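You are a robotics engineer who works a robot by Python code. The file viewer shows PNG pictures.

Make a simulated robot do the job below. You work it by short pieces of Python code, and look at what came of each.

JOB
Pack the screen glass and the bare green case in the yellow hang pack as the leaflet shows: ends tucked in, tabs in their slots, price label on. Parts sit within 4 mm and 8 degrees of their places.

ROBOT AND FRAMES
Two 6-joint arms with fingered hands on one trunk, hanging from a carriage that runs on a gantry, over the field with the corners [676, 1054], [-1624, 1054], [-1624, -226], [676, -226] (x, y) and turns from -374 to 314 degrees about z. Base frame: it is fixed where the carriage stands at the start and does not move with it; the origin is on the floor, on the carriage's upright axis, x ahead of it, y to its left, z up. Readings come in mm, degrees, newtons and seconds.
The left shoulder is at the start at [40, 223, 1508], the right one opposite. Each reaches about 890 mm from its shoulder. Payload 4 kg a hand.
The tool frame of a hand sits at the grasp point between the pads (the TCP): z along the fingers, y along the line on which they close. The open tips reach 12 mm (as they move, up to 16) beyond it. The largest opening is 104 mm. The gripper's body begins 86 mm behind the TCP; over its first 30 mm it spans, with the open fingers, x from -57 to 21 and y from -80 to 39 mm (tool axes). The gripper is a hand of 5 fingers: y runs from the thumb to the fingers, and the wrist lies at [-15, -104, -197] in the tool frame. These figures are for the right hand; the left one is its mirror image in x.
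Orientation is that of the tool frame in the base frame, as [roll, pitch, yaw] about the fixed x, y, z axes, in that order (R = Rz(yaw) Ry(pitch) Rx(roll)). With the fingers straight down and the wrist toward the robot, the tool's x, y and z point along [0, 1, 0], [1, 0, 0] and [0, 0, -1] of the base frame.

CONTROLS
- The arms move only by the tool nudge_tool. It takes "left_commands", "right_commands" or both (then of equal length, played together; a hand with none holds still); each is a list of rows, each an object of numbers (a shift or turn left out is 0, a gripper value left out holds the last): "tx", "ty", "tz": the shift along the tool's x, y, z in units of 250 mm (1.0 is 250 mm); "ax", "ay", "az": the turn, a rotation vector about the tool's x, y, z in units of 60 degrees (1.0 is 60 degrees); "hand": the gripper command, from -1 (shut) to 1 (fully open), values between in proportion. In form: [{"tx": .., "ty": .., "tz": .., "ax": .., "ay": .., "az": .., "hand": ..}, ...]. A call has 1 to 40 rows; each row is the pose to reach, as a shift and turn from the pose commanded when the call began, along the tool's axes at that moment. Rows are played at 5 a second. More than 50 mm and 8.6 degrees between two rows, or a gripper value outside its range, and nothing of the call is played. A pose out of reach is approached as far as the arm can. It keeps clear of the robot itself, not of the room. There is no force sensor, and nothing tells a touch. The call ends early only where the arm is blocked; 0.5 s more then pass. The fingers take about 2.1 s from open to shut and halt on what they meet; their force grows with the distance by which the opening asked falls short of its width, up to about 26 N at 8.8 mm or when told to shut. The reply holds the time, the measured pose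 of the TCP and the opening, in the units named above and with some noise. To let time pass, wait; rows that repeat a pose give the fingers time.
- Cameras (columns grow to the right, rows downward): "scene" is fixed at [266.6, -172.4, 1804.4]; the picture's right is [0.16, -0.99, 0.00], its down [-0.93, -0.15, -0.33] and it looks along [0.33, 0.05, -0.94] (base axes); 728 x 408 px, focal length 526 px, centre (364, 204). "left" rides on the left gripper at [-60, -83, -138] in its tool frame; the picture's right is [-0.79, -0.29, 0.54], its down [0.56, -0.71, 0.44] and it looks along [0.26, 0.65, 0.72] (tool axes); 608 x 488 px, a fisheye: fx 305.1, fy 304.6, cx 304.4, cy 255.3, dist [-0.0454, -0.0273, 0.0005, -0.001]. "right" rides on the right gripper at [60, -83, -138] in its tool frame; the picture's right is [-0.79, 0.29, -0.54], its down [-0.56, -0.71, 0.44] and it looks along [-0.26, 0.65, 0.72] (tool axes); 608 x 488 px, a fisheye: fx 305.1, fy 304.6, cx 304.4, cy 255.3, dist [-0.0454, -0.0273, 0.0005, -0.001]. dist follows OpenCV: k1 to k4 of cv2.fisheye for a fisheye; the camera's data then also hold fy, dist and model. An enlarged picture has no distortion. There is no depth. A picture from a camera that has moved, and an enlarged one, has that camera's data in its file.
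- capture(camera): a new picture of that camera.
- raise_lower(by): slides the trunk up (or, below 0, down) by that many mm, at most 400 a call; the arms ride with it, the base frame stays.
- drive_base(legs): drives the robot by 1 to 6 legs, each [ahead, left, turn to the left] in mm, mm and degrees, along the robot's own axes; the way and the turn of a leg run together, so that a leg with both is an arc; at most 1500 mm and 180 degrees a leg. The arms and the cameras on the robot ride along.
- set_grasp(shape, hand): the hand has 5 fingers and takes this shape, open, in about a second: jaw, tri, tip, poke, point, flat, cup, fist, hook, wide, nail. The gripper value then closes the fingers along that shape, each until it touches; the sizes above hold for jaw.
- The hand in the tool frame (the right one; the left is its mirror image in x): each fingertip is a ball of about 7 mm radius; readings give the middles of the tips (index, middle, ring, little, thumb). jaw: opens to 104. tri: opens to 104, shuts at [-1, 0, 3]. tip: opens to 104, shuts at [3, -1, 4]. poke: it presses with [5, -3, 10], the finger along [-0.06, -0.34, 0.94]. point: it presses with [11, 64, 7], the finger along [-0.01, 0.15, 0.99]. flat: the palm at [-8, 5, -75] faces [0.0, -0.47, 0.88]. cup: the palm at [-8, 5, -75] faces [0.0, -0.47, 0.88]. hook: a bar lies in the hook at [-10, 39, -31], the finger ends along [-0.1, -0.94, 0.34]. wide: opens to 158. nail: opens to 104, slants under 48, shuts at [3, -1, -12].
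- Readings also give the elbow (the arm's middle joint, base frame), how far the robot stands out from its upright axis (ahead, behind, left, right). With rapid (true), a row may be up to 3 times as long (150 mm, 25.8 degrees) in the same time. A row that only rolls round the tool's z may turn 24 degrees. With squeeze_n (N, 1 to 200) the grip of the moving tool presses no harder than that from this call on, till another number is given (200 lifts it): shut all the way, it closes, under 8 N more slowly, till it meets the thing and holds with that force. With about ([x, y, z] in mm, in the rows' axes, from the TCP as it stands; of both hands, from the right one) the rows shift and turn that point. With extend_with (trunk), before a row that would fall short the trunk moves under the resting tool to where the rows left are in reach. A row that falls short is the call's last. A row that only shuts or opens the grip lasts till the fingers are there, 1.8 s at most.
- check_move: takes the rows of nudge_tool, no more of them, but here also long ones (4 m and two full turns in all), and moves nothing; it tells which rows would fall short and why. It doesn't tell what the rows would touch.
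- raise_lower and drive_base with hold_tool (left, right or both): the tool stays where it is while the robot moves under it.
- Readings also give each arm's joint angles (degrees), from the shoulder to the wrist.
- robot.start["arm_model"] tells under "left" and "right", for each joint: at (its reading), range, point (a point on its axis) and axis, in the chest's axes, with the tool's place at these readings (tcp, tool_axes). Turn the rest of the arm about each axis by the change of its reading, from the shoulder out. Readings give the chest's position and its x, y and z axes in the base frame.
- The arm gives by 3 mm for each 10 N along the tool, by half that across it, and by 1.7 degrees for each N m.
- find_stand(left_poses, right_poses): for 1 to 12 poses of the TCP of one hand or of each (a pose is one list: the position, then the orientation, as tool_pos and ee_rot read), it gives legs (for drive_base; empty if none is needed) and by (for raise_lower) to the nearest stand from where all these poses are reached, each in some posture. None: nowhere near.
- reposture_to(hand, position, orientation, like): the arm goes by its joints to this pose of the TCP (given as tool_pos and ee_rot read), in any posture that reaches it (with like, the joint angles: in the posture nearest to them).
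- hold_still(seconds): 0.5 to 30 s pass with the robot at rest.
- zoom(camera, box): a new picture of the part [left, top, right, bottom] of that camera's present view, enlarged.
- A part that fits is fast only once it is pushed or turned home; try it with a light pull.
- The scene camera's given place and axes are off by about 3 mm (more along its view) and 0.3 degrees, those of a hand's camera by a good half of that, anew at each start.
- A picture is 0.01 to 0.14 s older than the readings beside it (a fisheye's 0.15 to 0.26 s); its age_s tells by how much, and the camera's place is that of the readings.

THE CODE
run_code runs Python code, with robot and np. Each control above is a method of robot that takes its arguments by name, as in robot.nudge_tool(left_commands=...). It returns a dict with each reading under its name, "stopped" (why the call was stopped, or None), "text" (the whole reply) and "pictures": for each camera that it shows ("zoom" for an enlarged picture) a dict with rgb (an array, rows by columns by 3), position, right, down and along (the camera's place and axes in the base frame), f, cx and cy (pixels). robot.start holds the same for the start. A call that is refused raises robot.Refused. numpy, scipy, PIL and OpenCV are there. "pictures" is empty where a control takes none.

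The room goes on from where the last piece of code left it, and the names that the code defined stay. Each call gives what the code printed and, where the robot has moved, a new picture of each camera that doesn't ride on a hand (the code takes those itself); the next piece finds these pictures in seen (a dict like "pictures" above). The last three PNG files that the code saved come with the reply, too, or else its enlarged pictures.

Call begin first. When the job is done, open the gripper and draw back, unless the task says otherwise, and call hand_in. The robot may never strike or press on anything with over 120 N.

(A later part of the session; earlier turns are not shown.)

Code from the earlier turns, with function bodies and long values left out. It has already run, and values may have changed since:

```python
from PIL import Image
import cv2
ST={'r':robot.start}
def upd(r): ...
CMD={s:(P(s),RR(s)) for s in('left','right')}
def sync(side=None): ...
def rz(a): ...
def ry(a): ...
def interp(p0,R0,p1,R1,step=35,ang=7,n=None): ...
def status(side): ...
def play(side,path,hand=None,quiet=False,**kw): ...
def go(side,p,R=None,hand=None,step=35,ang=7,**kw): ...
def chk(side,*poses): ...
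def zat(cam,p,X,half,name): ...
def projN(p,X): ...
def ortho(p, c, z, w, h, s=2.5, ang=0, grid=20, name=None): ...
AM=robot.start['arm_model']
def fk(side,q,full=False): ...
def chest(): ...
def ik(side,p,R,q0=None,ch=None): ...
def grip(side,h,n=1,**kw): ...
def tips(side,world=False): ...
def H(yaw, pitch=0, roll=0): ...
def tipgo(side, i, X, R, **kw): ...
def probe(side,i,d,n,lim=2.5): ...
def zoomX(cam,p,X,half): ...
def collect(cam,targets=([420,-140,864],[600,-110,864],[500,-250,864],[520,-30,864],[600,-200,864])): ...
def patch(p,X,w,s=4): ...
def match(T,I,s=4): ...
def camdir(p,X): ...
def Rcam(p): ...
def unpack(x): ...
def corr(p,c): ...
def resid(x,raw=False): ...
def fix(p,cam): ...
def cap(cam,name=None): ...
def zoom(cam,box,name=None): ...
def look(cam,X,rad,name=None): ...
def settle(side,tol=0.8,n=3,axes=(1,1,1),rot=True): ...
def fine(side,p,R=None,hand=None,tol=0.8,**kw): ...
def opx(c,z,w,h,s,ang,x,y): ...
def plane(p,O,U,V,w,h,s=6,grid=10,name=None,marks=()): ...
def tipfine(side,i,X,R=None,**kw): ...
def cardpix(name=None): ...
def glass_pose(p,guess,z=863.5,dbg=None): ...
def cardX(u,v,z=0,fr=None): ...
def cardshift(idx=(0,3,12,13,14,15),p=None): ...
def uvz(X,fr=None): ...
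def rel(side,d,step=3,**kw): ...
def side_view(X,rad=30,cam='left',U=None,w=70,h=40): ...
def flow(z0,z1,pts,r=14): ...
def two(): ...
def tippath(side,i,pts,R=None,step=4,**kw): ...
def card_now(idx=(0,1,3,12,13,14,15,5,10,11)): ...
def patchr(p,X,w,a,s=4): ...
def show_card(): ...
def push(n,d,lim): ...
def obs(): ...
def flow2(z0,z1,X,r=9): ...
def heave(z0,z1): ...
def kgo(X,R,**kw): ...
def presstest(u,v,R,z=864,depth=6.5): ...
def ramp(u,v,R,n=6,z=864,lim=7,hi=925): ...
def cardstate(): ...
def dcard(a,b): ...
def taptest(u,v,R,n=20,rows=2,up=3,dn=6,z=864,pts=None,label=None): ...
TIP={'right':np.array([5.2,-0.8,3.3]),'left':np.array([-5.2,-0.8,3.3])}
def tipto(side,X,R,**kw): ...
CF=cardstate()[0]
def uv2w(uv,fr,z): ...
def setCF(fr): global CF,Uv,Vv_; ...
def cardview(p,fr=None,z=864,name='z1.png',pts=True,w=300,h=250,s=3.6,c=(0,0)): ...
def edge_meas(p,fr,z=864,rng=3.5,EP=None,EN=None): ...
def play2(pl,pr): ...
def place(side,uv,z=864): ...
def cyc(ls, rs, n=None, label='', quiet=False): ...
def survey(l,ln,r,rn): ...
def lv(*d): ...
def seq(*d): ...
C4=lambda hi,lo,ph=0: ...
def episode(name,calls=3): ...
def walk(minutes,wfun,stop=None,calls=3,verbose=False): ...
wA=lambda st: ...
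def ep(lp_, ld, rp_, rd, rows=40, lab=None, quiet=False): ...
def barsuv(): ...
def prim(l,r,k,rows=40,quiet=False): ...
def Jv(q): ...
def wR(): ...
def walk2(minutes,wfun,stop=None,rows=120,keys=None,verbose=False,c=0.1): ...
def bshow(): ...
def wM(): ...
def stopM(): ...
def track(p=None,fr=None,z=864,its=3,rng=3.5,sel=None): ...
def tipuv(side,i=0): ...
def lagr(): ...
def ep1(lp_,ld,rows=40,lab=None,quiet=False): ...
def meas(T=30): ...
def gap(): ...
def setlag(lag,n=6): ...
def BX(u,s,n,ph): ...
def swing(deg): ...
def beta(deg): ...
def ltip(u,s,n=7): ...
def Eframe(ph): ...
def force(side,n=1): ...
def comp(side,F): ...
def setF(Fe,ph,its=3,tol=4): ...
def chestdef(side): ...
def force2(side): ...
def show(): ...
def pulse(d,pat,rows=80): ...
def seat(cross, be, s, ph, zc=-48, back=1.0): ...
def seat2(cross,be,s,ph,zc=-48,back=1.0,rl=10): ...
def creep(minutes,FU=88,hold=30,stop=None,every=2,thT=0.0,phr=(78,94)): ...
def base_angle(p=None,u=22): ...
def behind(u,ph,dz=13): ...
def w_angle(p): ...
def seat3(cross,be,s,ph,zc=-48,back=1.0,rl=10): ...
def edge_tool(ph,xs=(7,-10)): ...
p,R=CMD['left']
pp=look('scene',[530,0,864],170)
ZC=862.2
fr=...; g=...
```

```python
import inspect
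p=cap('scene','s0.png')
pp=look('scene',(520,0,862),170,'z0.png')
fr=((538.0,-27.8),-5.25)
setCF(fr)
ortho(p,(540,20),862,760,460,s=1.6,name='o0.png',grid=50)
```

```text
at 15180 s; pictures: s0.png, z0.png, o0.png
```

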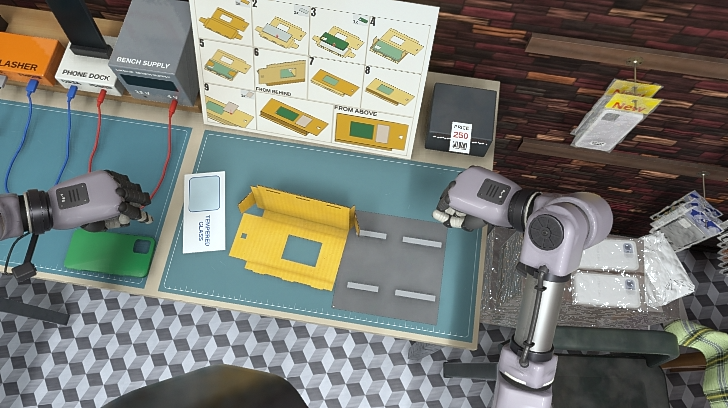

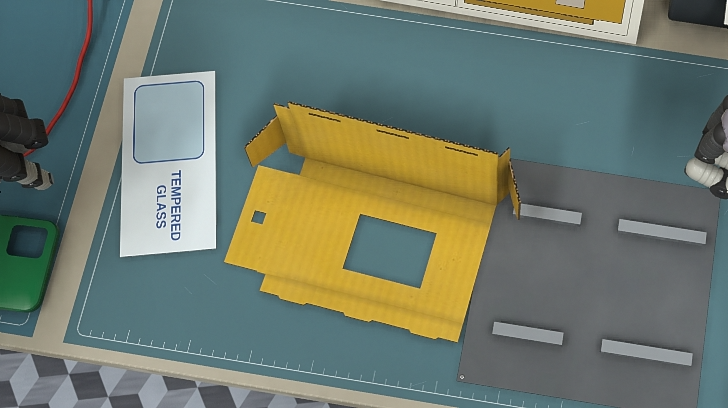

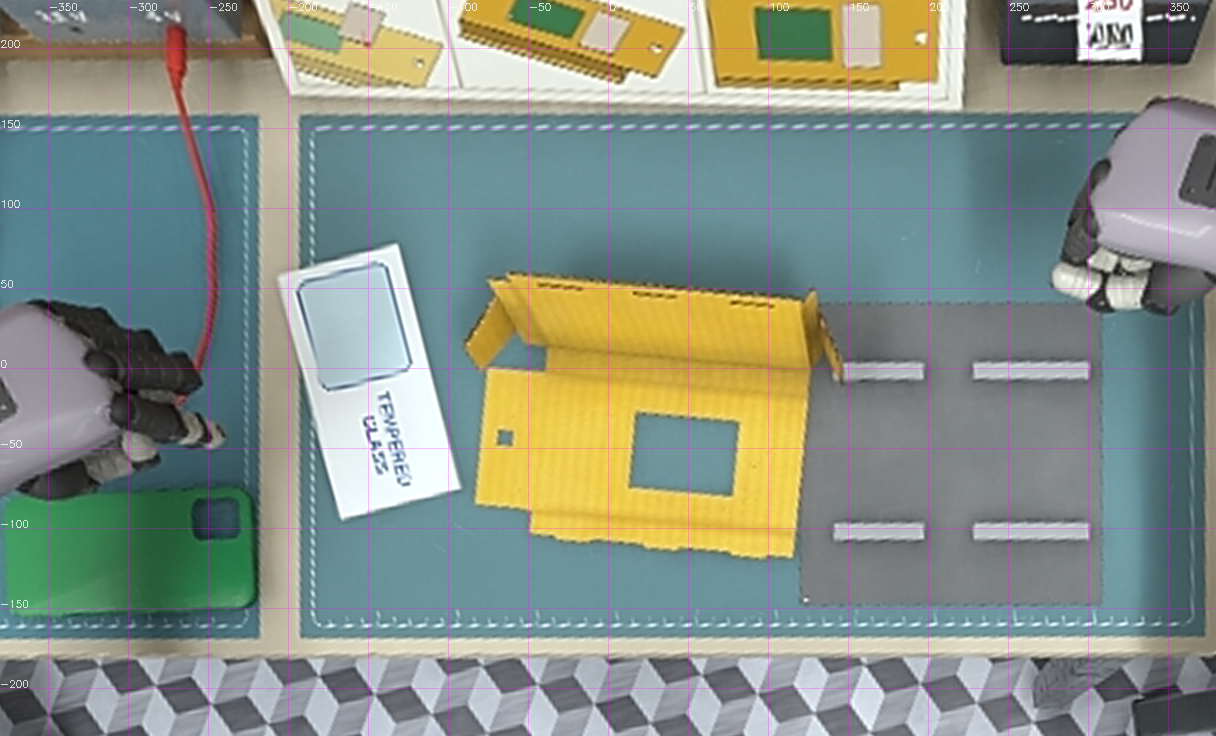

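```python
zoom('scene',(195,0,325,75),'z1.png')
zoom('scene',(315,0,445,90),'z2.png')
zoom('scene',(195,55,435,165),'z3.png')
```

```text
at 15180 s; pictures: z1.png, z2.png, z3.png
```

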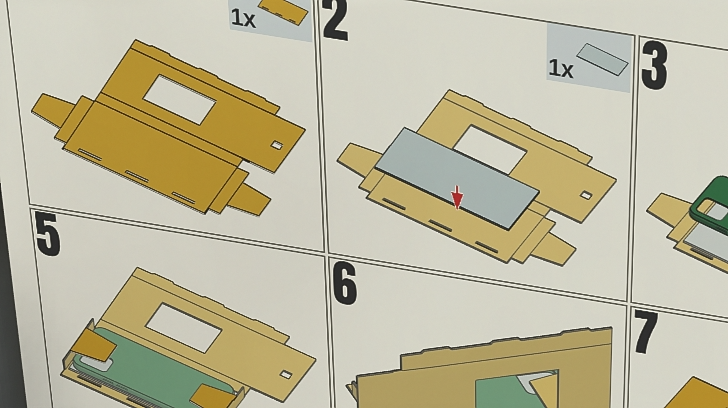

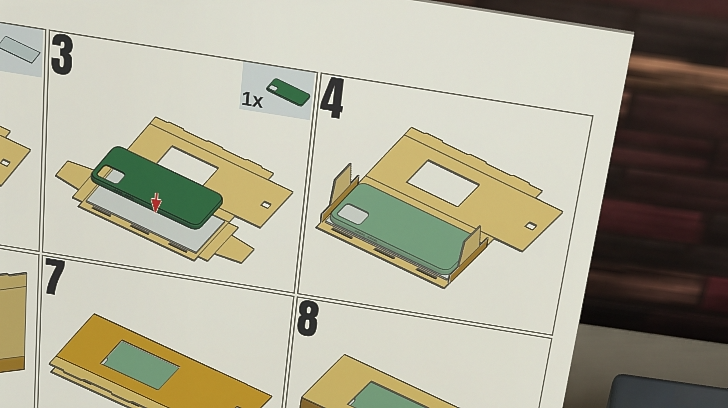

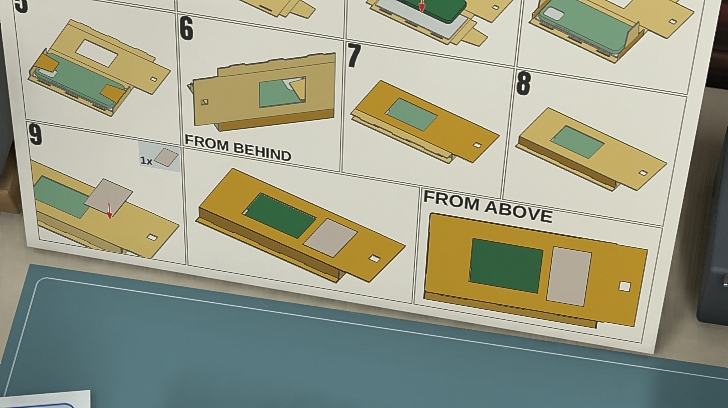

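```python
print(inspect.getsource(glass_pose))
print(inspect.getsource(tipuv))
pg=look('scene',(527,165,863),110,'z1.png')
g=glass_pose(pg,((527,165),11),863.0) if 'guess' in inspect.signature(glass_pose).parameters else None
print(g)
print(tips('left'),tips('right'))
print(chest())
```

```text
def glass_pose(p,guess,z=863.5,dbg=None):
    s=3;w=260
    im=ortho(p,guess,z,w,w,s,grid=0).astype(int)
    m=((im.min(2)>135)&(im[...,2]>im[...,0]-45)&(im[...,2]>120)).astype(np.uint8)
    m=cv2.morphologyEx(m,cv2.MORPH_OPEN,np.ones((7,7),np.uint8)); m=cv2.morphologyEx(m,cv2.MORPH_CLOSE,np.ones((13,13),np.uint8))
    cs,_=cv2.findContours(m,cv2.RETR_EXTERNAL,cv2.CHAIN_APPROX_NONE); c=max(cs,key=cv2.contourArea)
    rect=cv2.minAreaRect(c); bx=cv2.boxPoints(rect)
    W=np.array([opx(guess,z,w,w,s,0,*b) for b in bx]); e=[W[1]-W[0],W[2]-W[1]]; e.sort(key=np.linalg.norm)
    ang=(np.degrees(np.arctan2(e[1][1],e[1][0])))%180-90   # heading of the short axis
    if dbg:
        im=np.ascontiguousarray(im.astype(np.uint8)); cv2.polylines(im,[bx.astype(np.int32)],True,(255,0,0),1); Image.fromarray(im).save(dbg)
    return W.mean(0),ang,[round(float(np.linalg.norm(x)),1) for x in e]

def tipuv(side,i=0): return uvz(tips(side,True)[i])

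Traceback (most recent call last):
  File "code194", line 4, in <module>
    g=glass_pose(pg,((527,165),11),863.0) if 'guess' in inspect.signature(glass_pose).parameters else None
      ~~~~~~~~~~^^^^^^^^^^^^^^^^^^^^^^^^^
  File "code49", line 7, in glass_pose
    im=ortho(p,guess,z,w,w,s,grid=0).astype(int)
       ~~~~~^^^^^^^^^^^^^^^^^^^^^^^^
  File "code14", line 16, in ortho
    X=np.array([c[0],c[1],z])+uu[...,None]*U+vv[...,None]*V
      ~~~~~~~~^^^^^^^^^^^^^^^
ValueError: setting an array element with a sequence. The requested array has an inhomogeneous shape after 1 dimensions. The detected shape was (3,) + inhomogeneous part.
at 15180 s; pictures: z1.png
```

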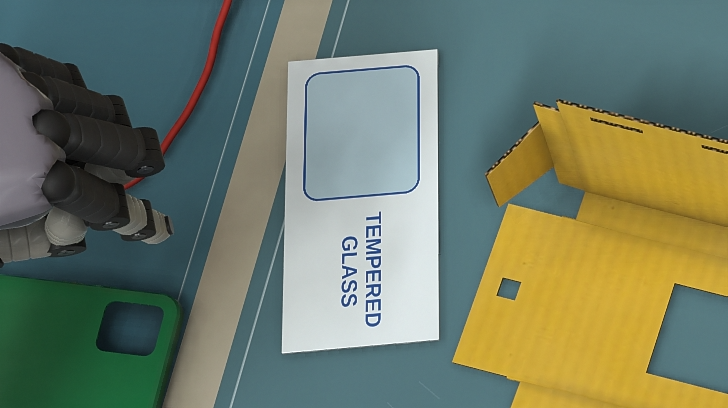

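```python
def gl(guess=None,z=863.0,dbg=None):
    guess=gl.c if guess is None else guess
    p=look('scene',(guess[0],guess[1],z),115)
    c,a,e=glass_pose(p,guess[:2],z,dbg)
    a=(a+90+90)%180-90   # heading of long axis
    gl.c=c; gl.p=p
    return c[:2],a,e
print(gl((527,165),dbg='z1.png'))
print(tips('left'),tips('right'))
print(chest(), ST['r']['left_joint angles'])
for X in [(612,160,866),(540,170,866),(470,175,866)]:
  for yaw in (-90,-70,-50,-30):
    R=H(yaw,20); q,e=ik('left',np.array(X)-R.apply(TIP['left']),R); print(X,yaw,q.round(0),round(e,1))
print(AM['left']['range'],AM['right']['range'])
```

```text
(array([530.7, 168.5]), np.float64(14.523372837261377), [77.6, 157.2])
[[ -4.5   0.1   2.4]
 [ 10.4  -4.3 -47.3]
 [ 26.5  -6.5 -54.6]
 [ 41.2  -9.2 -62.7]
 [ -6.3  -2.9 -41. ]] [[  6.9  -5.3 -57.9]
 [ -9.7  -6.6 -58.3]
 [-26.1 -10.1 -61.9]
 [-42.4 -11.3 -67. ]
 [ 20.2  16.6 -20.9]]
(array([  14.4, -112.5, 1327.4]), Rotation.from_matrix(array([[ 1.,  0.,  0.],
                            [-0.,  1., -0.],
                            [-0.,  0.,  1.]]))) [-2.9, 58.7, 0.0, 110.3, 106.7, -54.6, -55.7]
(612, 160, 866) -90 [  56.   16.    0.   21.   63.  -93. -109.] 15.1
(612, 160, 866) -70 [ 37.  19.   0.  54.  71. -84. -83.] 0.0
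(612, 160, 866) -50 [ 23.  19.   0.  76.  66. -67. -60.] 0.0
(612, 160, 866) -30 [ 14.  15.   0.  89.  46. -54. -37.] 0.0
(540, 170, 866) -90 [  34.   21.    0.   58.   74. -101.  -93.] 0.0
(540, 170, 866) -70 [ 20.  25.   0.  78.  79. -83. -74.] 0.0
(540, 170, 866) -50 [  9.  26.   0.  94.  70. -64. -54.] 0.0
(540, 170, 866) -30 [  1.  20.   0. 103.  48. -52. -32.] 0.0
(470, 175, 866) -90 [ 18.  28.   0.  81.  84. -99. -84.] 0.0
(470, 175, 866) -70 [  6.  33.   0.  95.  86. -77. -69.] 0.0
(470, 175, 866) -50 [ -6.  34.   0. 107.  75. -57. -51.] 0.0
(470, 175, 866) -30 [-13.  27.   0. 114.  49. -46. -27.] 0.0
[[-66.0, 170.0], [-23.0, 147.0], [0.0, 0.0], [2.0, 144.0], [-164.0, 164.0], [-115.0, 115.0], [-172.0, 172.0]] [[-66.0, 170.0], [-23.0, 147.0], [0.0, 0.0], [2.0, 144.0], [-164.0, 164.0], [-115.0, 115.0], [-172.0, 172.0]]
at 15180 s; pictures: z1.png
```

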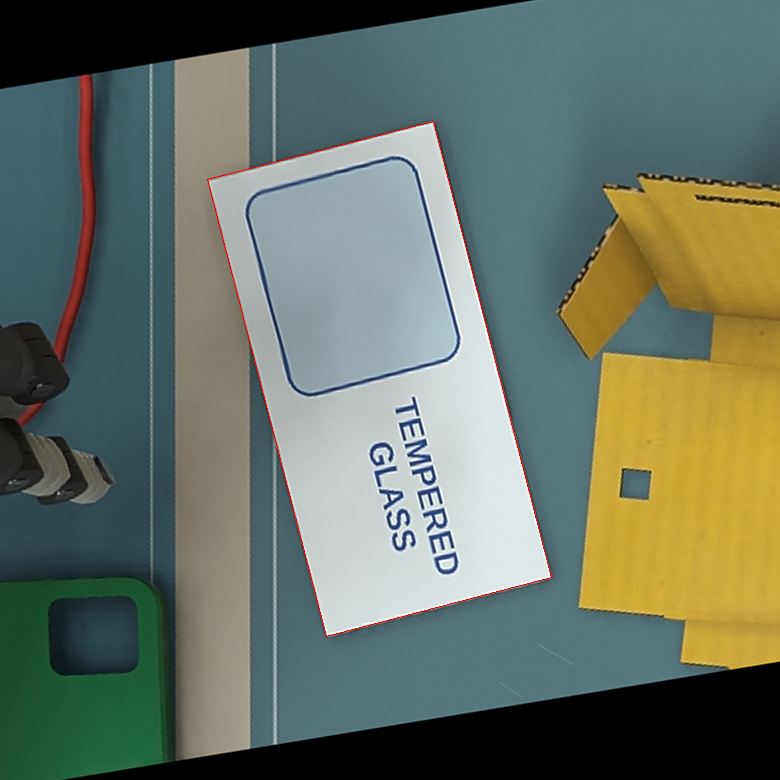

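```python
RL=H(-50,20)
def gX(c,a,s,e,z): return np.r_[np.array(c)+rz(a).apply([s,e,0])[:2],z]
c,a,_=gl()
e=-18
X0=gX(c,a,78.5+11,e,900)
tipto('left',X0+[0,0,60],RL); tipto('left',X0,RL,step=20)
tipto('left',np.r_[X0[:2],872],RL,step=8); settle('left')
tipto('left',np.r_[X0[:2],866.2],RL,step=2)
print(tips('left',True)[0])
# steered push
d=rz(a).apply([-0.87,-0.5,0])
X1=gX(c,a,78.5+5.2,e,866.2); tipto('left',X1,RL,step=2,quiet=True)
X2=X1+d*22; tipto('left',X2,RL,step=2)
print(gl(dbg='z1.png'),tips('left',True)[0])
```

```text
left pos [628.1 176.4 963.2] rot [160.1  -0.1  39.6] w 0.1 err [ 2.4 -0.8 -0.2] J [ 26.6  23.4   0.   85.8  66.  -74.7 -49. ] t 15181.1
left pos [628.4 178.  903.4] rot [160.   -0.3  39.7] w 0.1 err [2.7 0.8 0. ] J [ 25.8  21.2   0.   76.8  66.5 -70.1 -58.2] t 15182.2
left pos [627.5 177.1 876.4] rot [160.   -0.2  39.7] w 0.1 err [ 1.8 -0.1  1. ] J [ 25.9  20.4   0.   72.3  67.2 -68.1 -62.5] t 15183.4
left pos [625.2 177.  869.7] rot [160.   -0.3  39.7] w 0.1 err [-0.5 -0.2  0.1] J [ 25.6  20.2   0.   71.7  67.4 -67.6 -63.3] t 15184.7
[622.3 173.4 867.5]
left pos [603.8 161.2 870.5] rot [160.   -0.3  39.7] w 0.1 err [-0.5  0.9  0.9] J [ 20.2  19.7   0.   80.2  65.7 -67.2 -59.1] t 15188.5
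(array([511. , 163.3]), np.float64(10.065991551976794), [77.4, 157.1]) [599.7 157.5 867.5]
at 15189 s; pictures: scene, z1.png
```

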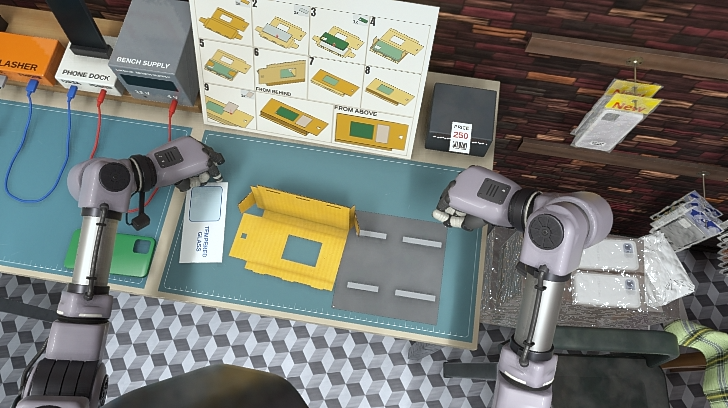

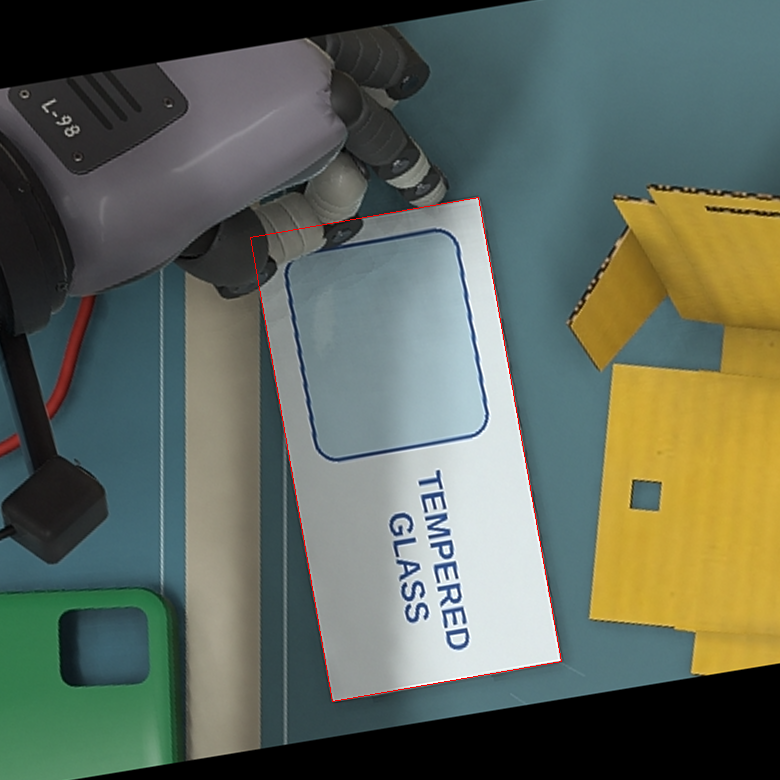

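```python
def tipcmd(side): return CMD[side][0]+CMD[side][1].apply(TIP[side])
for k in range(3):
    c,a,sz=gl(); T=tips('left',True)[0]; b=rz(-a).apply(T-np.r_[c,0]); print(c.round(1),round(a,1),sz,'tip in glass frame',b[:2].round(1))
    if a<0 or b[0]<80 or b[1]<-32: break
    d=rz(a).apply([-0.94,-0.34,0]); X=tipcmd('left')+d*20; X[2]=866.2
    tipto('left',X,RL,step=2,quiet=True)
c,a,sz=gl(dbg='z1.png'); T=tips('left',True)[0]; b=rz(-a).apply(T-np.r_[c,0]); print(c.round(1),round(a,1),sz,b[:2].round(1))
```

```text
[510.9 163.3] 10.1 [77.4, 157.2] tip in glass frame [ 86.4 -21.2]
[495.2 160.9] 6.8 [77.4, 157.1] tip in glass frame [ 85.8 -24.4]
[477.8 158.5] 3.2 [77.3, 156.9] tip in glass frame [ 85.6 -24.1]
[461.4 158.1] -0.9 [77.2, 156.7] [ 86.2 -26.9]
at 15195 s; pictures: scene, z1.png
```

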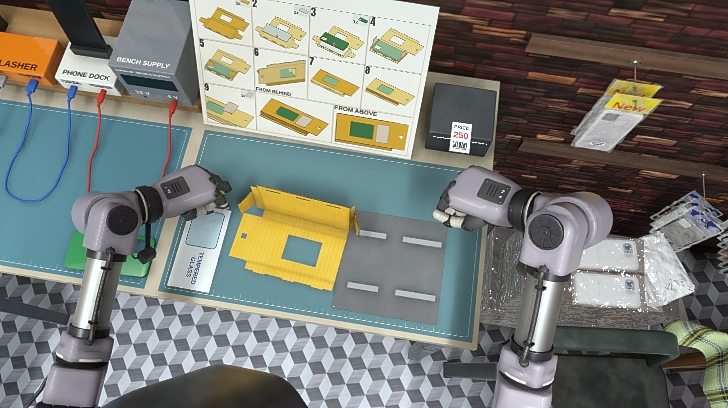

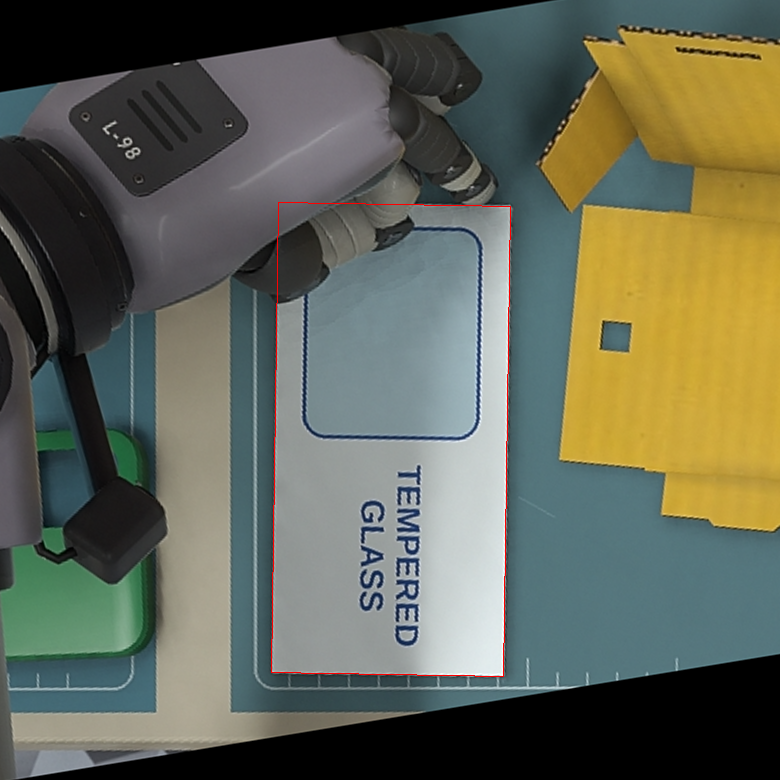

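```python
from scipy.ndimage import map_coordinates, gaussian_filter1d
from scipy.optimize import least_squares
def rectfit(p,c,a,L,W,z,feat,rng=8,its=3,corner=6,mask=None,dbg=None,thr=12):
    # feat(rgb)-> scalar that is high inside; a = heading of long axis
    F=feat(p['rgb'].astype(float)); c=np.array(c[:2],float)
    pts=[];ns=[]
    for s in np.arange(-L/2+corner,L/2-corner+.1,3): pts+=[(s,W/2),(s,-W/2)]; ns+=[(0,1),(0,-1)]
    for s in np.arange(-W/2+corner,W/2-corner+.1,2): pts+=[(L/2,s),(-L/2,s)]; ns+=[(1,0),(-1,0)]
    pts=np.array(pts);ns=np.array(ns,float)
    for it in range(its):
        Rm=rz(a).as_matrix()[:2,:2]; t=np.arange(-rng,rng+.01,0.25)
        Q=c+(pts[:,None,:]+ns[:,None,:]*t[None,:,None])@Rm.T
        m=projN(p,np.concatenate([Q,np.full(Q.shape[:2]+(1,),z)],-1))
        v=map_coordinates(F,[m[...,1],m[...,0]],order=1,mode='nearest')
        g=-gaussian_filter1d(v,2,axis=1,order=1)*4
        i=g.argmax(1); d=t[i]; ok=(g.max(1)>thr)&(i>0)&(i<len(t)-1)
        if mask is not None: ok&=mask(c+pts@Rm.T)
        A=np.c_[ns,(pts[:,0]*ns[:,1]-pts[:,1]*ns[:,0])*np.pi/180]
        s=least_squares(lambda x:(A@x-d)[ok],np.zeros(3),loss='cauchy',f_scale=0.7)
        c=c+Rm@s.x[:2]; a=a+s.x[2]; res=d-A@s.x; rng=max(3,rng/2)
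    if dbg:
        sc=4; im=np.ascontiguousarray(ortho(p,c,z,230,230,sc,grid=0))
        for q,o in zip(Q[np.arange(len(i)),i],ok):
            if o: cv2.circle(im,(int(115*sc-(q[1]-c[1])*sc),int(115*sc-(q[0]-c[0])*sc)),1,(255,0,0),-1)
        Image.fromarray(im).save(dbg)
    inl=ok&(np.abs(res)<1)
    return c,a,{k:(int((inl&(ns==n).all(1)).sum()),round(float(np.median(res[ok&(ns==n).all(1)])),1) if (ok&(ns==n).all(1)).any() else None) for k,n in dict(f=(1,0),b=(-1,0),l=(0,1),r=(0,-1)).items()}
fwhite=lambda im: im.min(2)
def gl2(c,a,z=863.0,dbg=None,mask=lambda X:X[:,0]>373,rng=8):
    p=look('scene',(c[0],c[1],z),115); return rectfit(p,c,a,156.6,77.4,z,fwhite,mask=mask,dbg=dbg,rng=rng)
c,a,info=gl2(c,a); print(c,a,info)
X=tipcmd('left'); tipto('left',X+[6,0,3],RL,step=3,quiet=True)
tipto('left',gX(c,a,92,-6,869),RL,step=8,quiet=True); tipto('left',gX(c,a,89,-6,866.2),RL,step=2,quiet=True)
for k in range(3):
    T=tips('left',True)[0]; b=rz(-a).apply(T-np.r_[c,0])
    # steer toward heading -4
    want=np.clip((-4-a)/20,-0.25,0.25); vy=(np.radians(want)*8400-b[1])/80
    d=rz(a).apply([-1,np.clip(vy,-.35,.35),0]); n=20+(b[0]-86)
    X=tipcmd('left')+d*n; X[2]=866.2; tipto('left',X,RL,step=2,quiet=True)
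    c,a,info=gl2(c-rz(a).apply([20,0,0])[:2],a,dbg='z1.png'); T=tips('left',True)[0]; b=rz(-a).apply(T-np.r_[c,0]); print(c.round(1),round(a,1),info,b[:2].round(1))
    if c[0]<405 or abs(b[0]-86)>4: break
```

```text
[461.4 158.2] -0.7756678865711414 {'f': (11, 0.2), 'b': (33, 0.0), 'l': (43, 0.0), 'r': (49, 0.0)}
[443.4 157.3] -2.9 {'f': (23, -0.0), 'b': (0, None), 'l': (44, -0.0), 'r': (47, 0.0)} [85.4 -6.3]
[423.7 159.8] -3.3 {'f': (21, 0.0), 'b': (0, None), 'l': (37, -0.0), 'r': (41, 0.0)} [85.3 -9.2]
[406.6 162.1] -3.7 {'f': (21, 0.0), 'b': (0, None), 'l': (29, -0.0), 'r': (35, -0.0)} [85.1 -6.9]
at 15205 s; pictures: scene, z1.png
```

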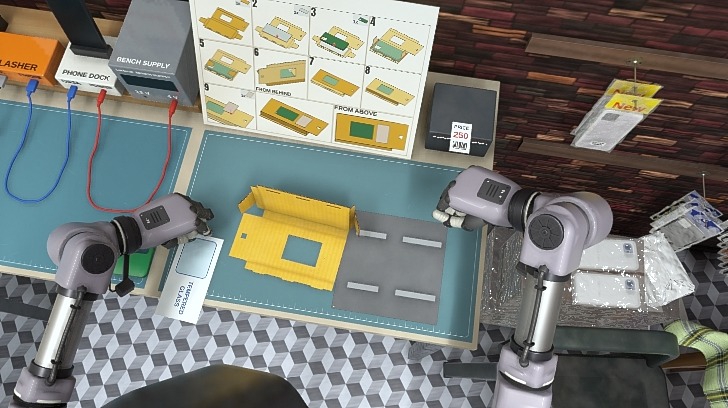

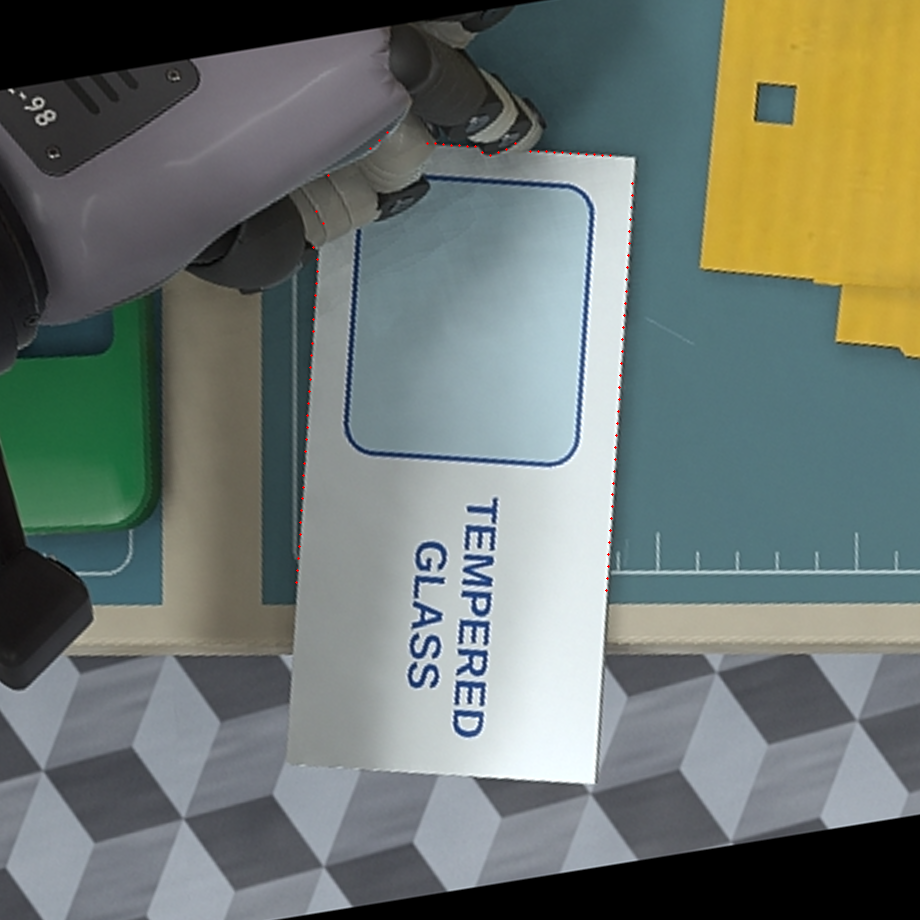

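```python
d=rz(a).apply([-1,0.09,0]); X=tipcmd('left')+d*21; X[2]=866.2; tipto('left',X,RL,step=2,quiet=True)
tipto('left',X+[6,0,2],RL,step=2,quiet=True); tipto('left',X+[15,0,40],RL,step=8,quiet=True); tipto('left',[500,200,990],RL)
c,a,info=gl2(c-rz(a).apply([21,0,0])[:2],a); print(c,a,info); GL=(c,a)
pp=look('scene',(520,-20,862),150)
print(track(pp,CF,862.2))
q=look('scene',(545,-115,910),55,'z1.png')
```

```text
left pos [504.5 204.3 993.7] rot [160.2  -0.3  39.7] w 0.1 err [0.8 0.7 0.3] J [  1.6  48.3   0.  114.2  82.2 -58.7 -35.9] t 15211.6
[385.  165.5] -4.004946843211263 {'f': (33, -0.0), 'b': (0, None), 'l': (29, -0.0), 'r': (27, 0.0)}
(array([538. , -27.8]), np.float64(-5.2445629010525705))
at 15212 s; pictures: scene, z1.png
```

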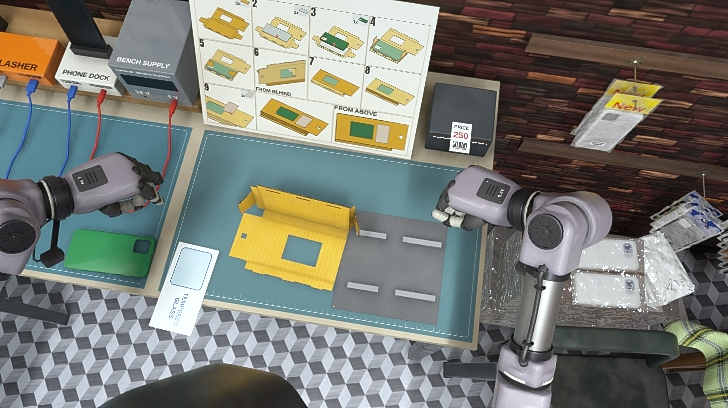

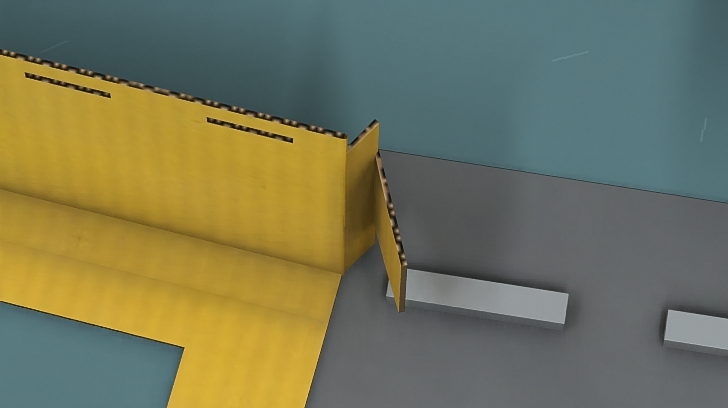

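```python
Z0=861.5
AN=dict(ph=82,S=82,L=0,F=0,WR=-55,TR=125,WL=5,TL=60)
def cs(a): return np.cos(np.radians(a)),np.sin(np.radians(a))
def toW(Q,an=None,fr=None):
    an=AN if an is None else an; o,a=CF if fr is None else fr
    Q=np.atleast_2d(np.array(Q,float)); c,s=cs(an['ph'])
    v=7+(Q[:,1]-7)*c-Q[:,2]*s; z=(Q[:,1]-7)*s+Q[:,2]*c
    return rz(a).apply(np.c_[v,-Q[:,0],z])+[o[0],o[1],Z0+an.get('dz',0)]
def flapP(sd,t,v,an=None,w=14,n=0):
    # point t mm along tongue (t<0: on the wall, t=-14 is the base hinge); n: offset to the inner side
    an=AN if an is None else an; sg,u0=(1,78.5) if sd=='R' else (-1,-86)
    W,T=an['W'+sd],an['T'+sd]; c,s=cs(W); c2,s2=cs(W+T)
    if t<=0: return np.array([u0+sg*((w+t)*c-n*s),v,(w+t)*s+n*c])
    return np.array([u0+sg*(w*c+t*c2-n*s2),v,w*s+t*s2+n*c2])
def lidP(u,t,an=None,n=0):
    # t: flat distance from base hinge (spine 0..16.5, lid ..101, front wall ..116.5, tabs ..118.7)
    an=AN if an is None else an; q=np.array([7.,0]); A=0
    for k,(l,d) in enumerate(((16.5,an['S']),(84.5,an['L']),(99,an['F']))):
        A+=d; c,s=cs(A); m=min(t,l); q=q+m*np.array([-c,s]); t-=m
        if t<=1e-9: break
    q=q+n*np.array([s,c])
    return np.array([u,q[0],q[1]])
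def polys(an=None):
    an=AN if an is None else an; Pn={}
    Pn['B']=[(-86,7,0),(78.5,7,0),(78.5,101.5,0),(-86,101.5,0)]
    for i,u in enumerate((-58,-3.5,51)): Pn['slot%d'%i]=[(u-12.75,90.75,0),(u+12.75,90.75,0),(u+12.75,94.25,0),(u-12.75,94.25,0)]
    for sd in 'RL':
        Pn['W'+sd]=[flapP(sd,t,v,an) for t,v in ((-14,8.5),(0,8.5),(0,91),(-14,91))]
        Pn['T'+sd]=[flapP(sd,t,v,an) for t,v in ((0,27),(35.5,34),(35.5,66),(0,73))]
    Pn['S']=[lidP(u,t,an) for u,t in ((-86,0),(78.3,0),(78.3,16.5),(-86,16.5))]
    Pn['L']=[lidP(u,t,an) for u,t in ((-122,16.5),(78,16.5),(78,101),(-122,101))]
    Pn['win']=[lidP(u,t,an) for u,t in ((-27.5,35),(37.5,35),(37.5,82),(-27.5,82))]
    f=[(-86,101),(78,101),(78,116.5)]
    for u in (51,-3.5,-58): f+=[(u+12,116.5),(u+10,118.7),(u-10,118.7),(u-12,116.5)]
    Pn['F']=[lidP(u,t,an) for u,t in f+[(-86,116.5)]]
    return Pn
def overlay(p,name,an=None,fr=None,sc=1.6,extra=()):
    im=cv2.resize(p['rgb'],None,fx=sc,fy=sc,interpolation=cv2.INTER_CUBIC)
    for k,Q in list(polys(an).items())+[('x',Q) for Q in extra]:
        X=toW(Q,an,fr); XX=np.concatenate([np.linspace(X[i],X[(i+1)%len(X)],8) for i in range(len(X))])
        m=(projN(p,XX)+0.5)*sc-0.5
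        cv2.polylines(im,[np.round(m*8).astype(np.int32)],True,(255,0,0) if k!='x' else (255,0,255),1,cv2.LINE_AA,3)
    Image.fromarray(im).save(name)
overlay(q,'z1.png')
q2=look('scene',(545,70,910),55); overlay(q2,'z2.png')
```

```text
at 15212 s; pictures: z1.png, z2.png
```

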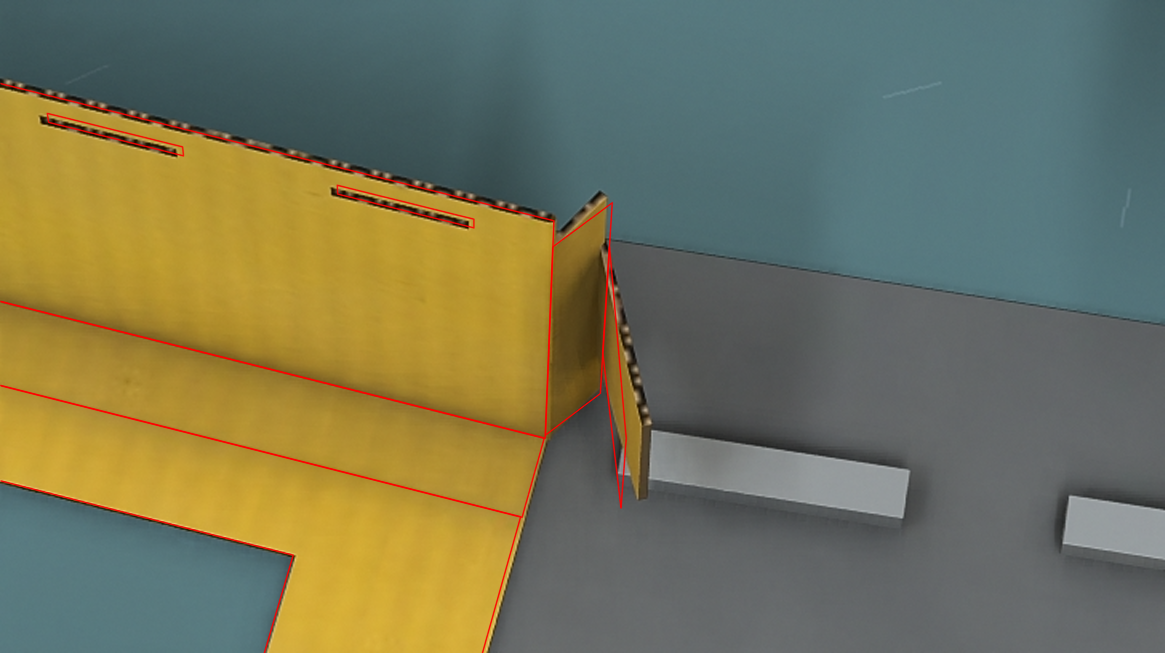

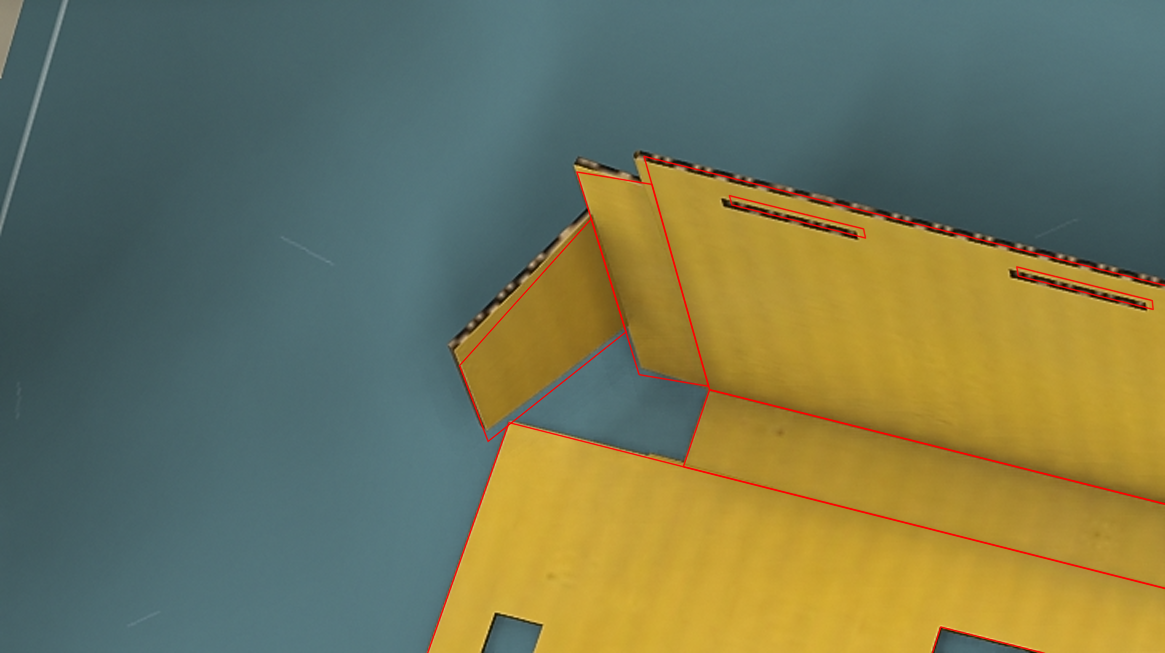

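```python
AN.update(WR=-62,TR=125,WL=0,TL=62)
upd(robot.set_grasp(shape='poke',hand='right')); grip('right',-1,2)
print(tips('right'))
RRt=H(80,35)
Xc=toW(flapP('R',17,58,n=-8.5))[0]; print(Xc)
d=np.array([-0.3,0.954,0])
tipto('right',Xc-d*15+[0,0,60],RRt); tipto('right',Xc-d*15,RRt,step=10); settle('right')
tipto('right',Xc+d*10,RRt,step=2)
pp=look('scene',(520,-20,862),150)
fr=track(pp,((CF[0][0]-2,CF[0][1]+8),CF[1]+1.5),862.2,rng=7); print(fr,track.info)
overlay(pp,'z1.png',fr=fr)
```

```text
[[  4.7  -0.3   2.5]
 [-10.   -4.  -47.4]
 [-26.3  -7.2 -54.9]
 [-42.1  -8.6 -62. ]
 [  6.3  -3.5 -41.2]]
[ 543.9 -129.1  911.9]
right pos [ 554.2 -145.5  972.8] rot [145.1  -0.1 170.2] w 0.0 err [ 0.9  0.1 -2.2] J [ 23.2  -2.3   0.   91.9  67.3 -89.3 -63. ] t 15215.1
right pos [ 553.8 -145.8  914.7] rot [145.1  -0.1 170.1] w 0.0 err [ 0.5 -0.2 -0.3] J [ 22.4  -1.9   0.   82.9  68.  -85.5 -72.1] t 15216.8
right pos [ 548.3 -122.6  914.7] rot [145.1  -0.1 170.1] w 0.0 err [ 2.5 -0.9 -0.3] J [ 21.3  -5.3   0.   84.3  64.6 -85.3 -71.7] t 15219.8
(array([534.2, -17.4]), np.float64(-6.139027379973138)) (479, 0.036)
at 15220 s; pictures: scene, z1.png
```

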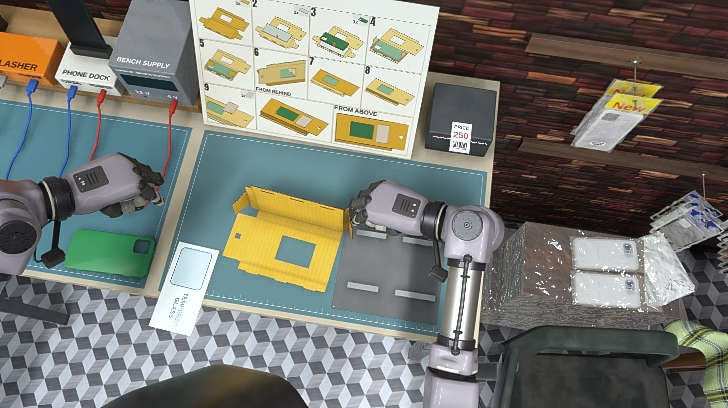

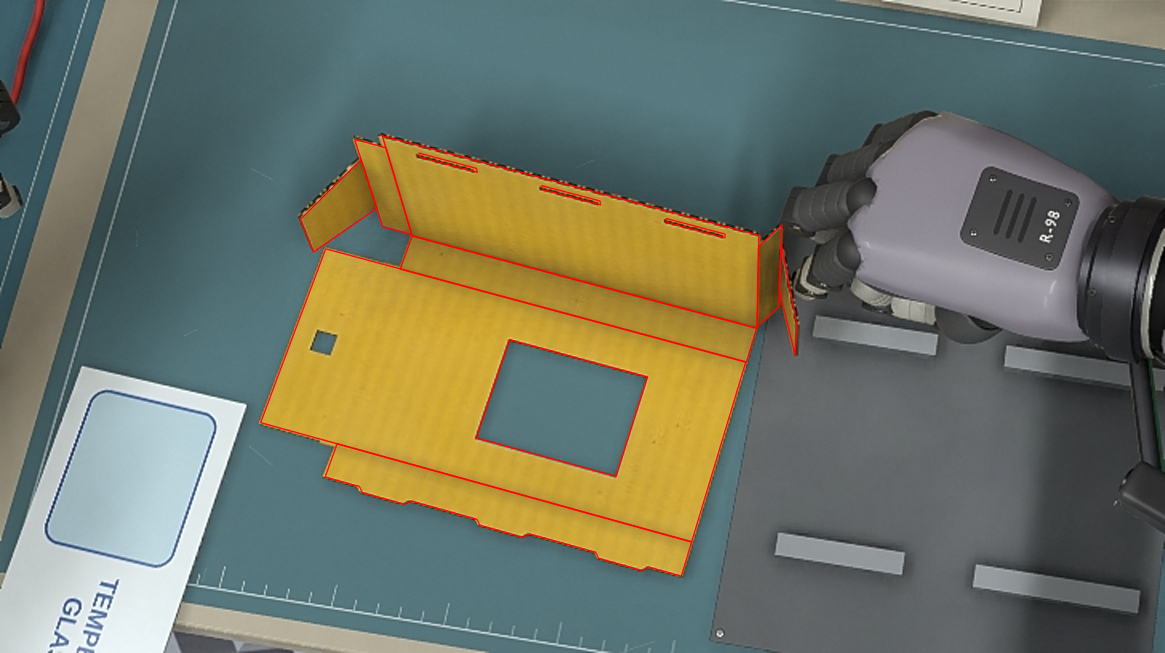

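```python
setCF(fr)
X=tipcmd('right'); tipto('right',X+[0,9,0],RRt,step=2)
pp=look('scene',(520,-20,862),150)
fr=track(pp,((CF[0][0]-1,CF[0][1]+8),CF[1]+0.5),862.2,rng=7); print(fr,track.info); setCF(fr)
X=tipcmd('right'); tipto('right',X+[3,-12,0],RRt,step=4,quiet=True); tipto('right',X+[5,-25,70],RRt,quiet=True); tipto('right',[560,-200,1000],H(80,20))
# left finger behind the base, near its left end
RL=H(-60,20)
Xb=toW((-62,88,-8.5))[0]; print(Xb)
tipto('left',Xb+[12,0,50],RL); tipto('left',Xb+[12,0,0],RL,step=10); tipto('left',Xb+[-14,0,0],RL,step=2)
pp=look('scene',(520,-20,862),150)
fr=track(pp,((CF[0][0]-8,CF[0][1]+0),CF[1]+4),862.2,rng=7); print(fr,track.info)
overlay(pp,'z1.png',fr=fr)
```

```text
right pos [ 547.9 -113.6  916.4] rot [145.1  -0.1 170.1] w 0.0 err [ 2.1 -0.9  1.4] J [ 21.3  -6.5   0.   84.3  63.4 -85.2 -71.7] t 15221.1
(array([532.3,  -9.5]), np.float64(-6.342372132560001)) (479, 0.039)
right pos [ 568.2 -200.4 1004.5] rot [159.7  -0.2 169.9] w 0.0 err [3.1 0.9 1.1] J [  30.1   -0.4    0.    94.5   57.2 -100.8  -55.5] t 15224.4
[565.7  49.2 940.5]
left pos [583.6  51.8 994.3] rot [160.2   0.   29.7] w 0.1 err [ 1.6 -0.3  0.4] J [ 23.3   9.2   0.  101.8  55.6 -87.1 -44. ] t 15225.9
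left pos [581.3  52.6 943.7] rot [160.1   0.   29.8] w 0.1 err [-0.7  0.5 -0.2] J [ 20.5   8.7   0.   96.8  55.6 -82.3 -50.4] t 15227.4
left pos [556.5  53.8 944.8] rot [160.2   0.   29.8] w 0.1 err [0.5 1.7 0.9] J [ 16.2   9.7   0.  102.9  56.1 -82.8 -48.2] t 15230.3
(array([532.4,  -9.9]), np.float64(-6.3153444486881245)) (468, 0.076)
at 15230 s; pictures: scene, z1.png
```

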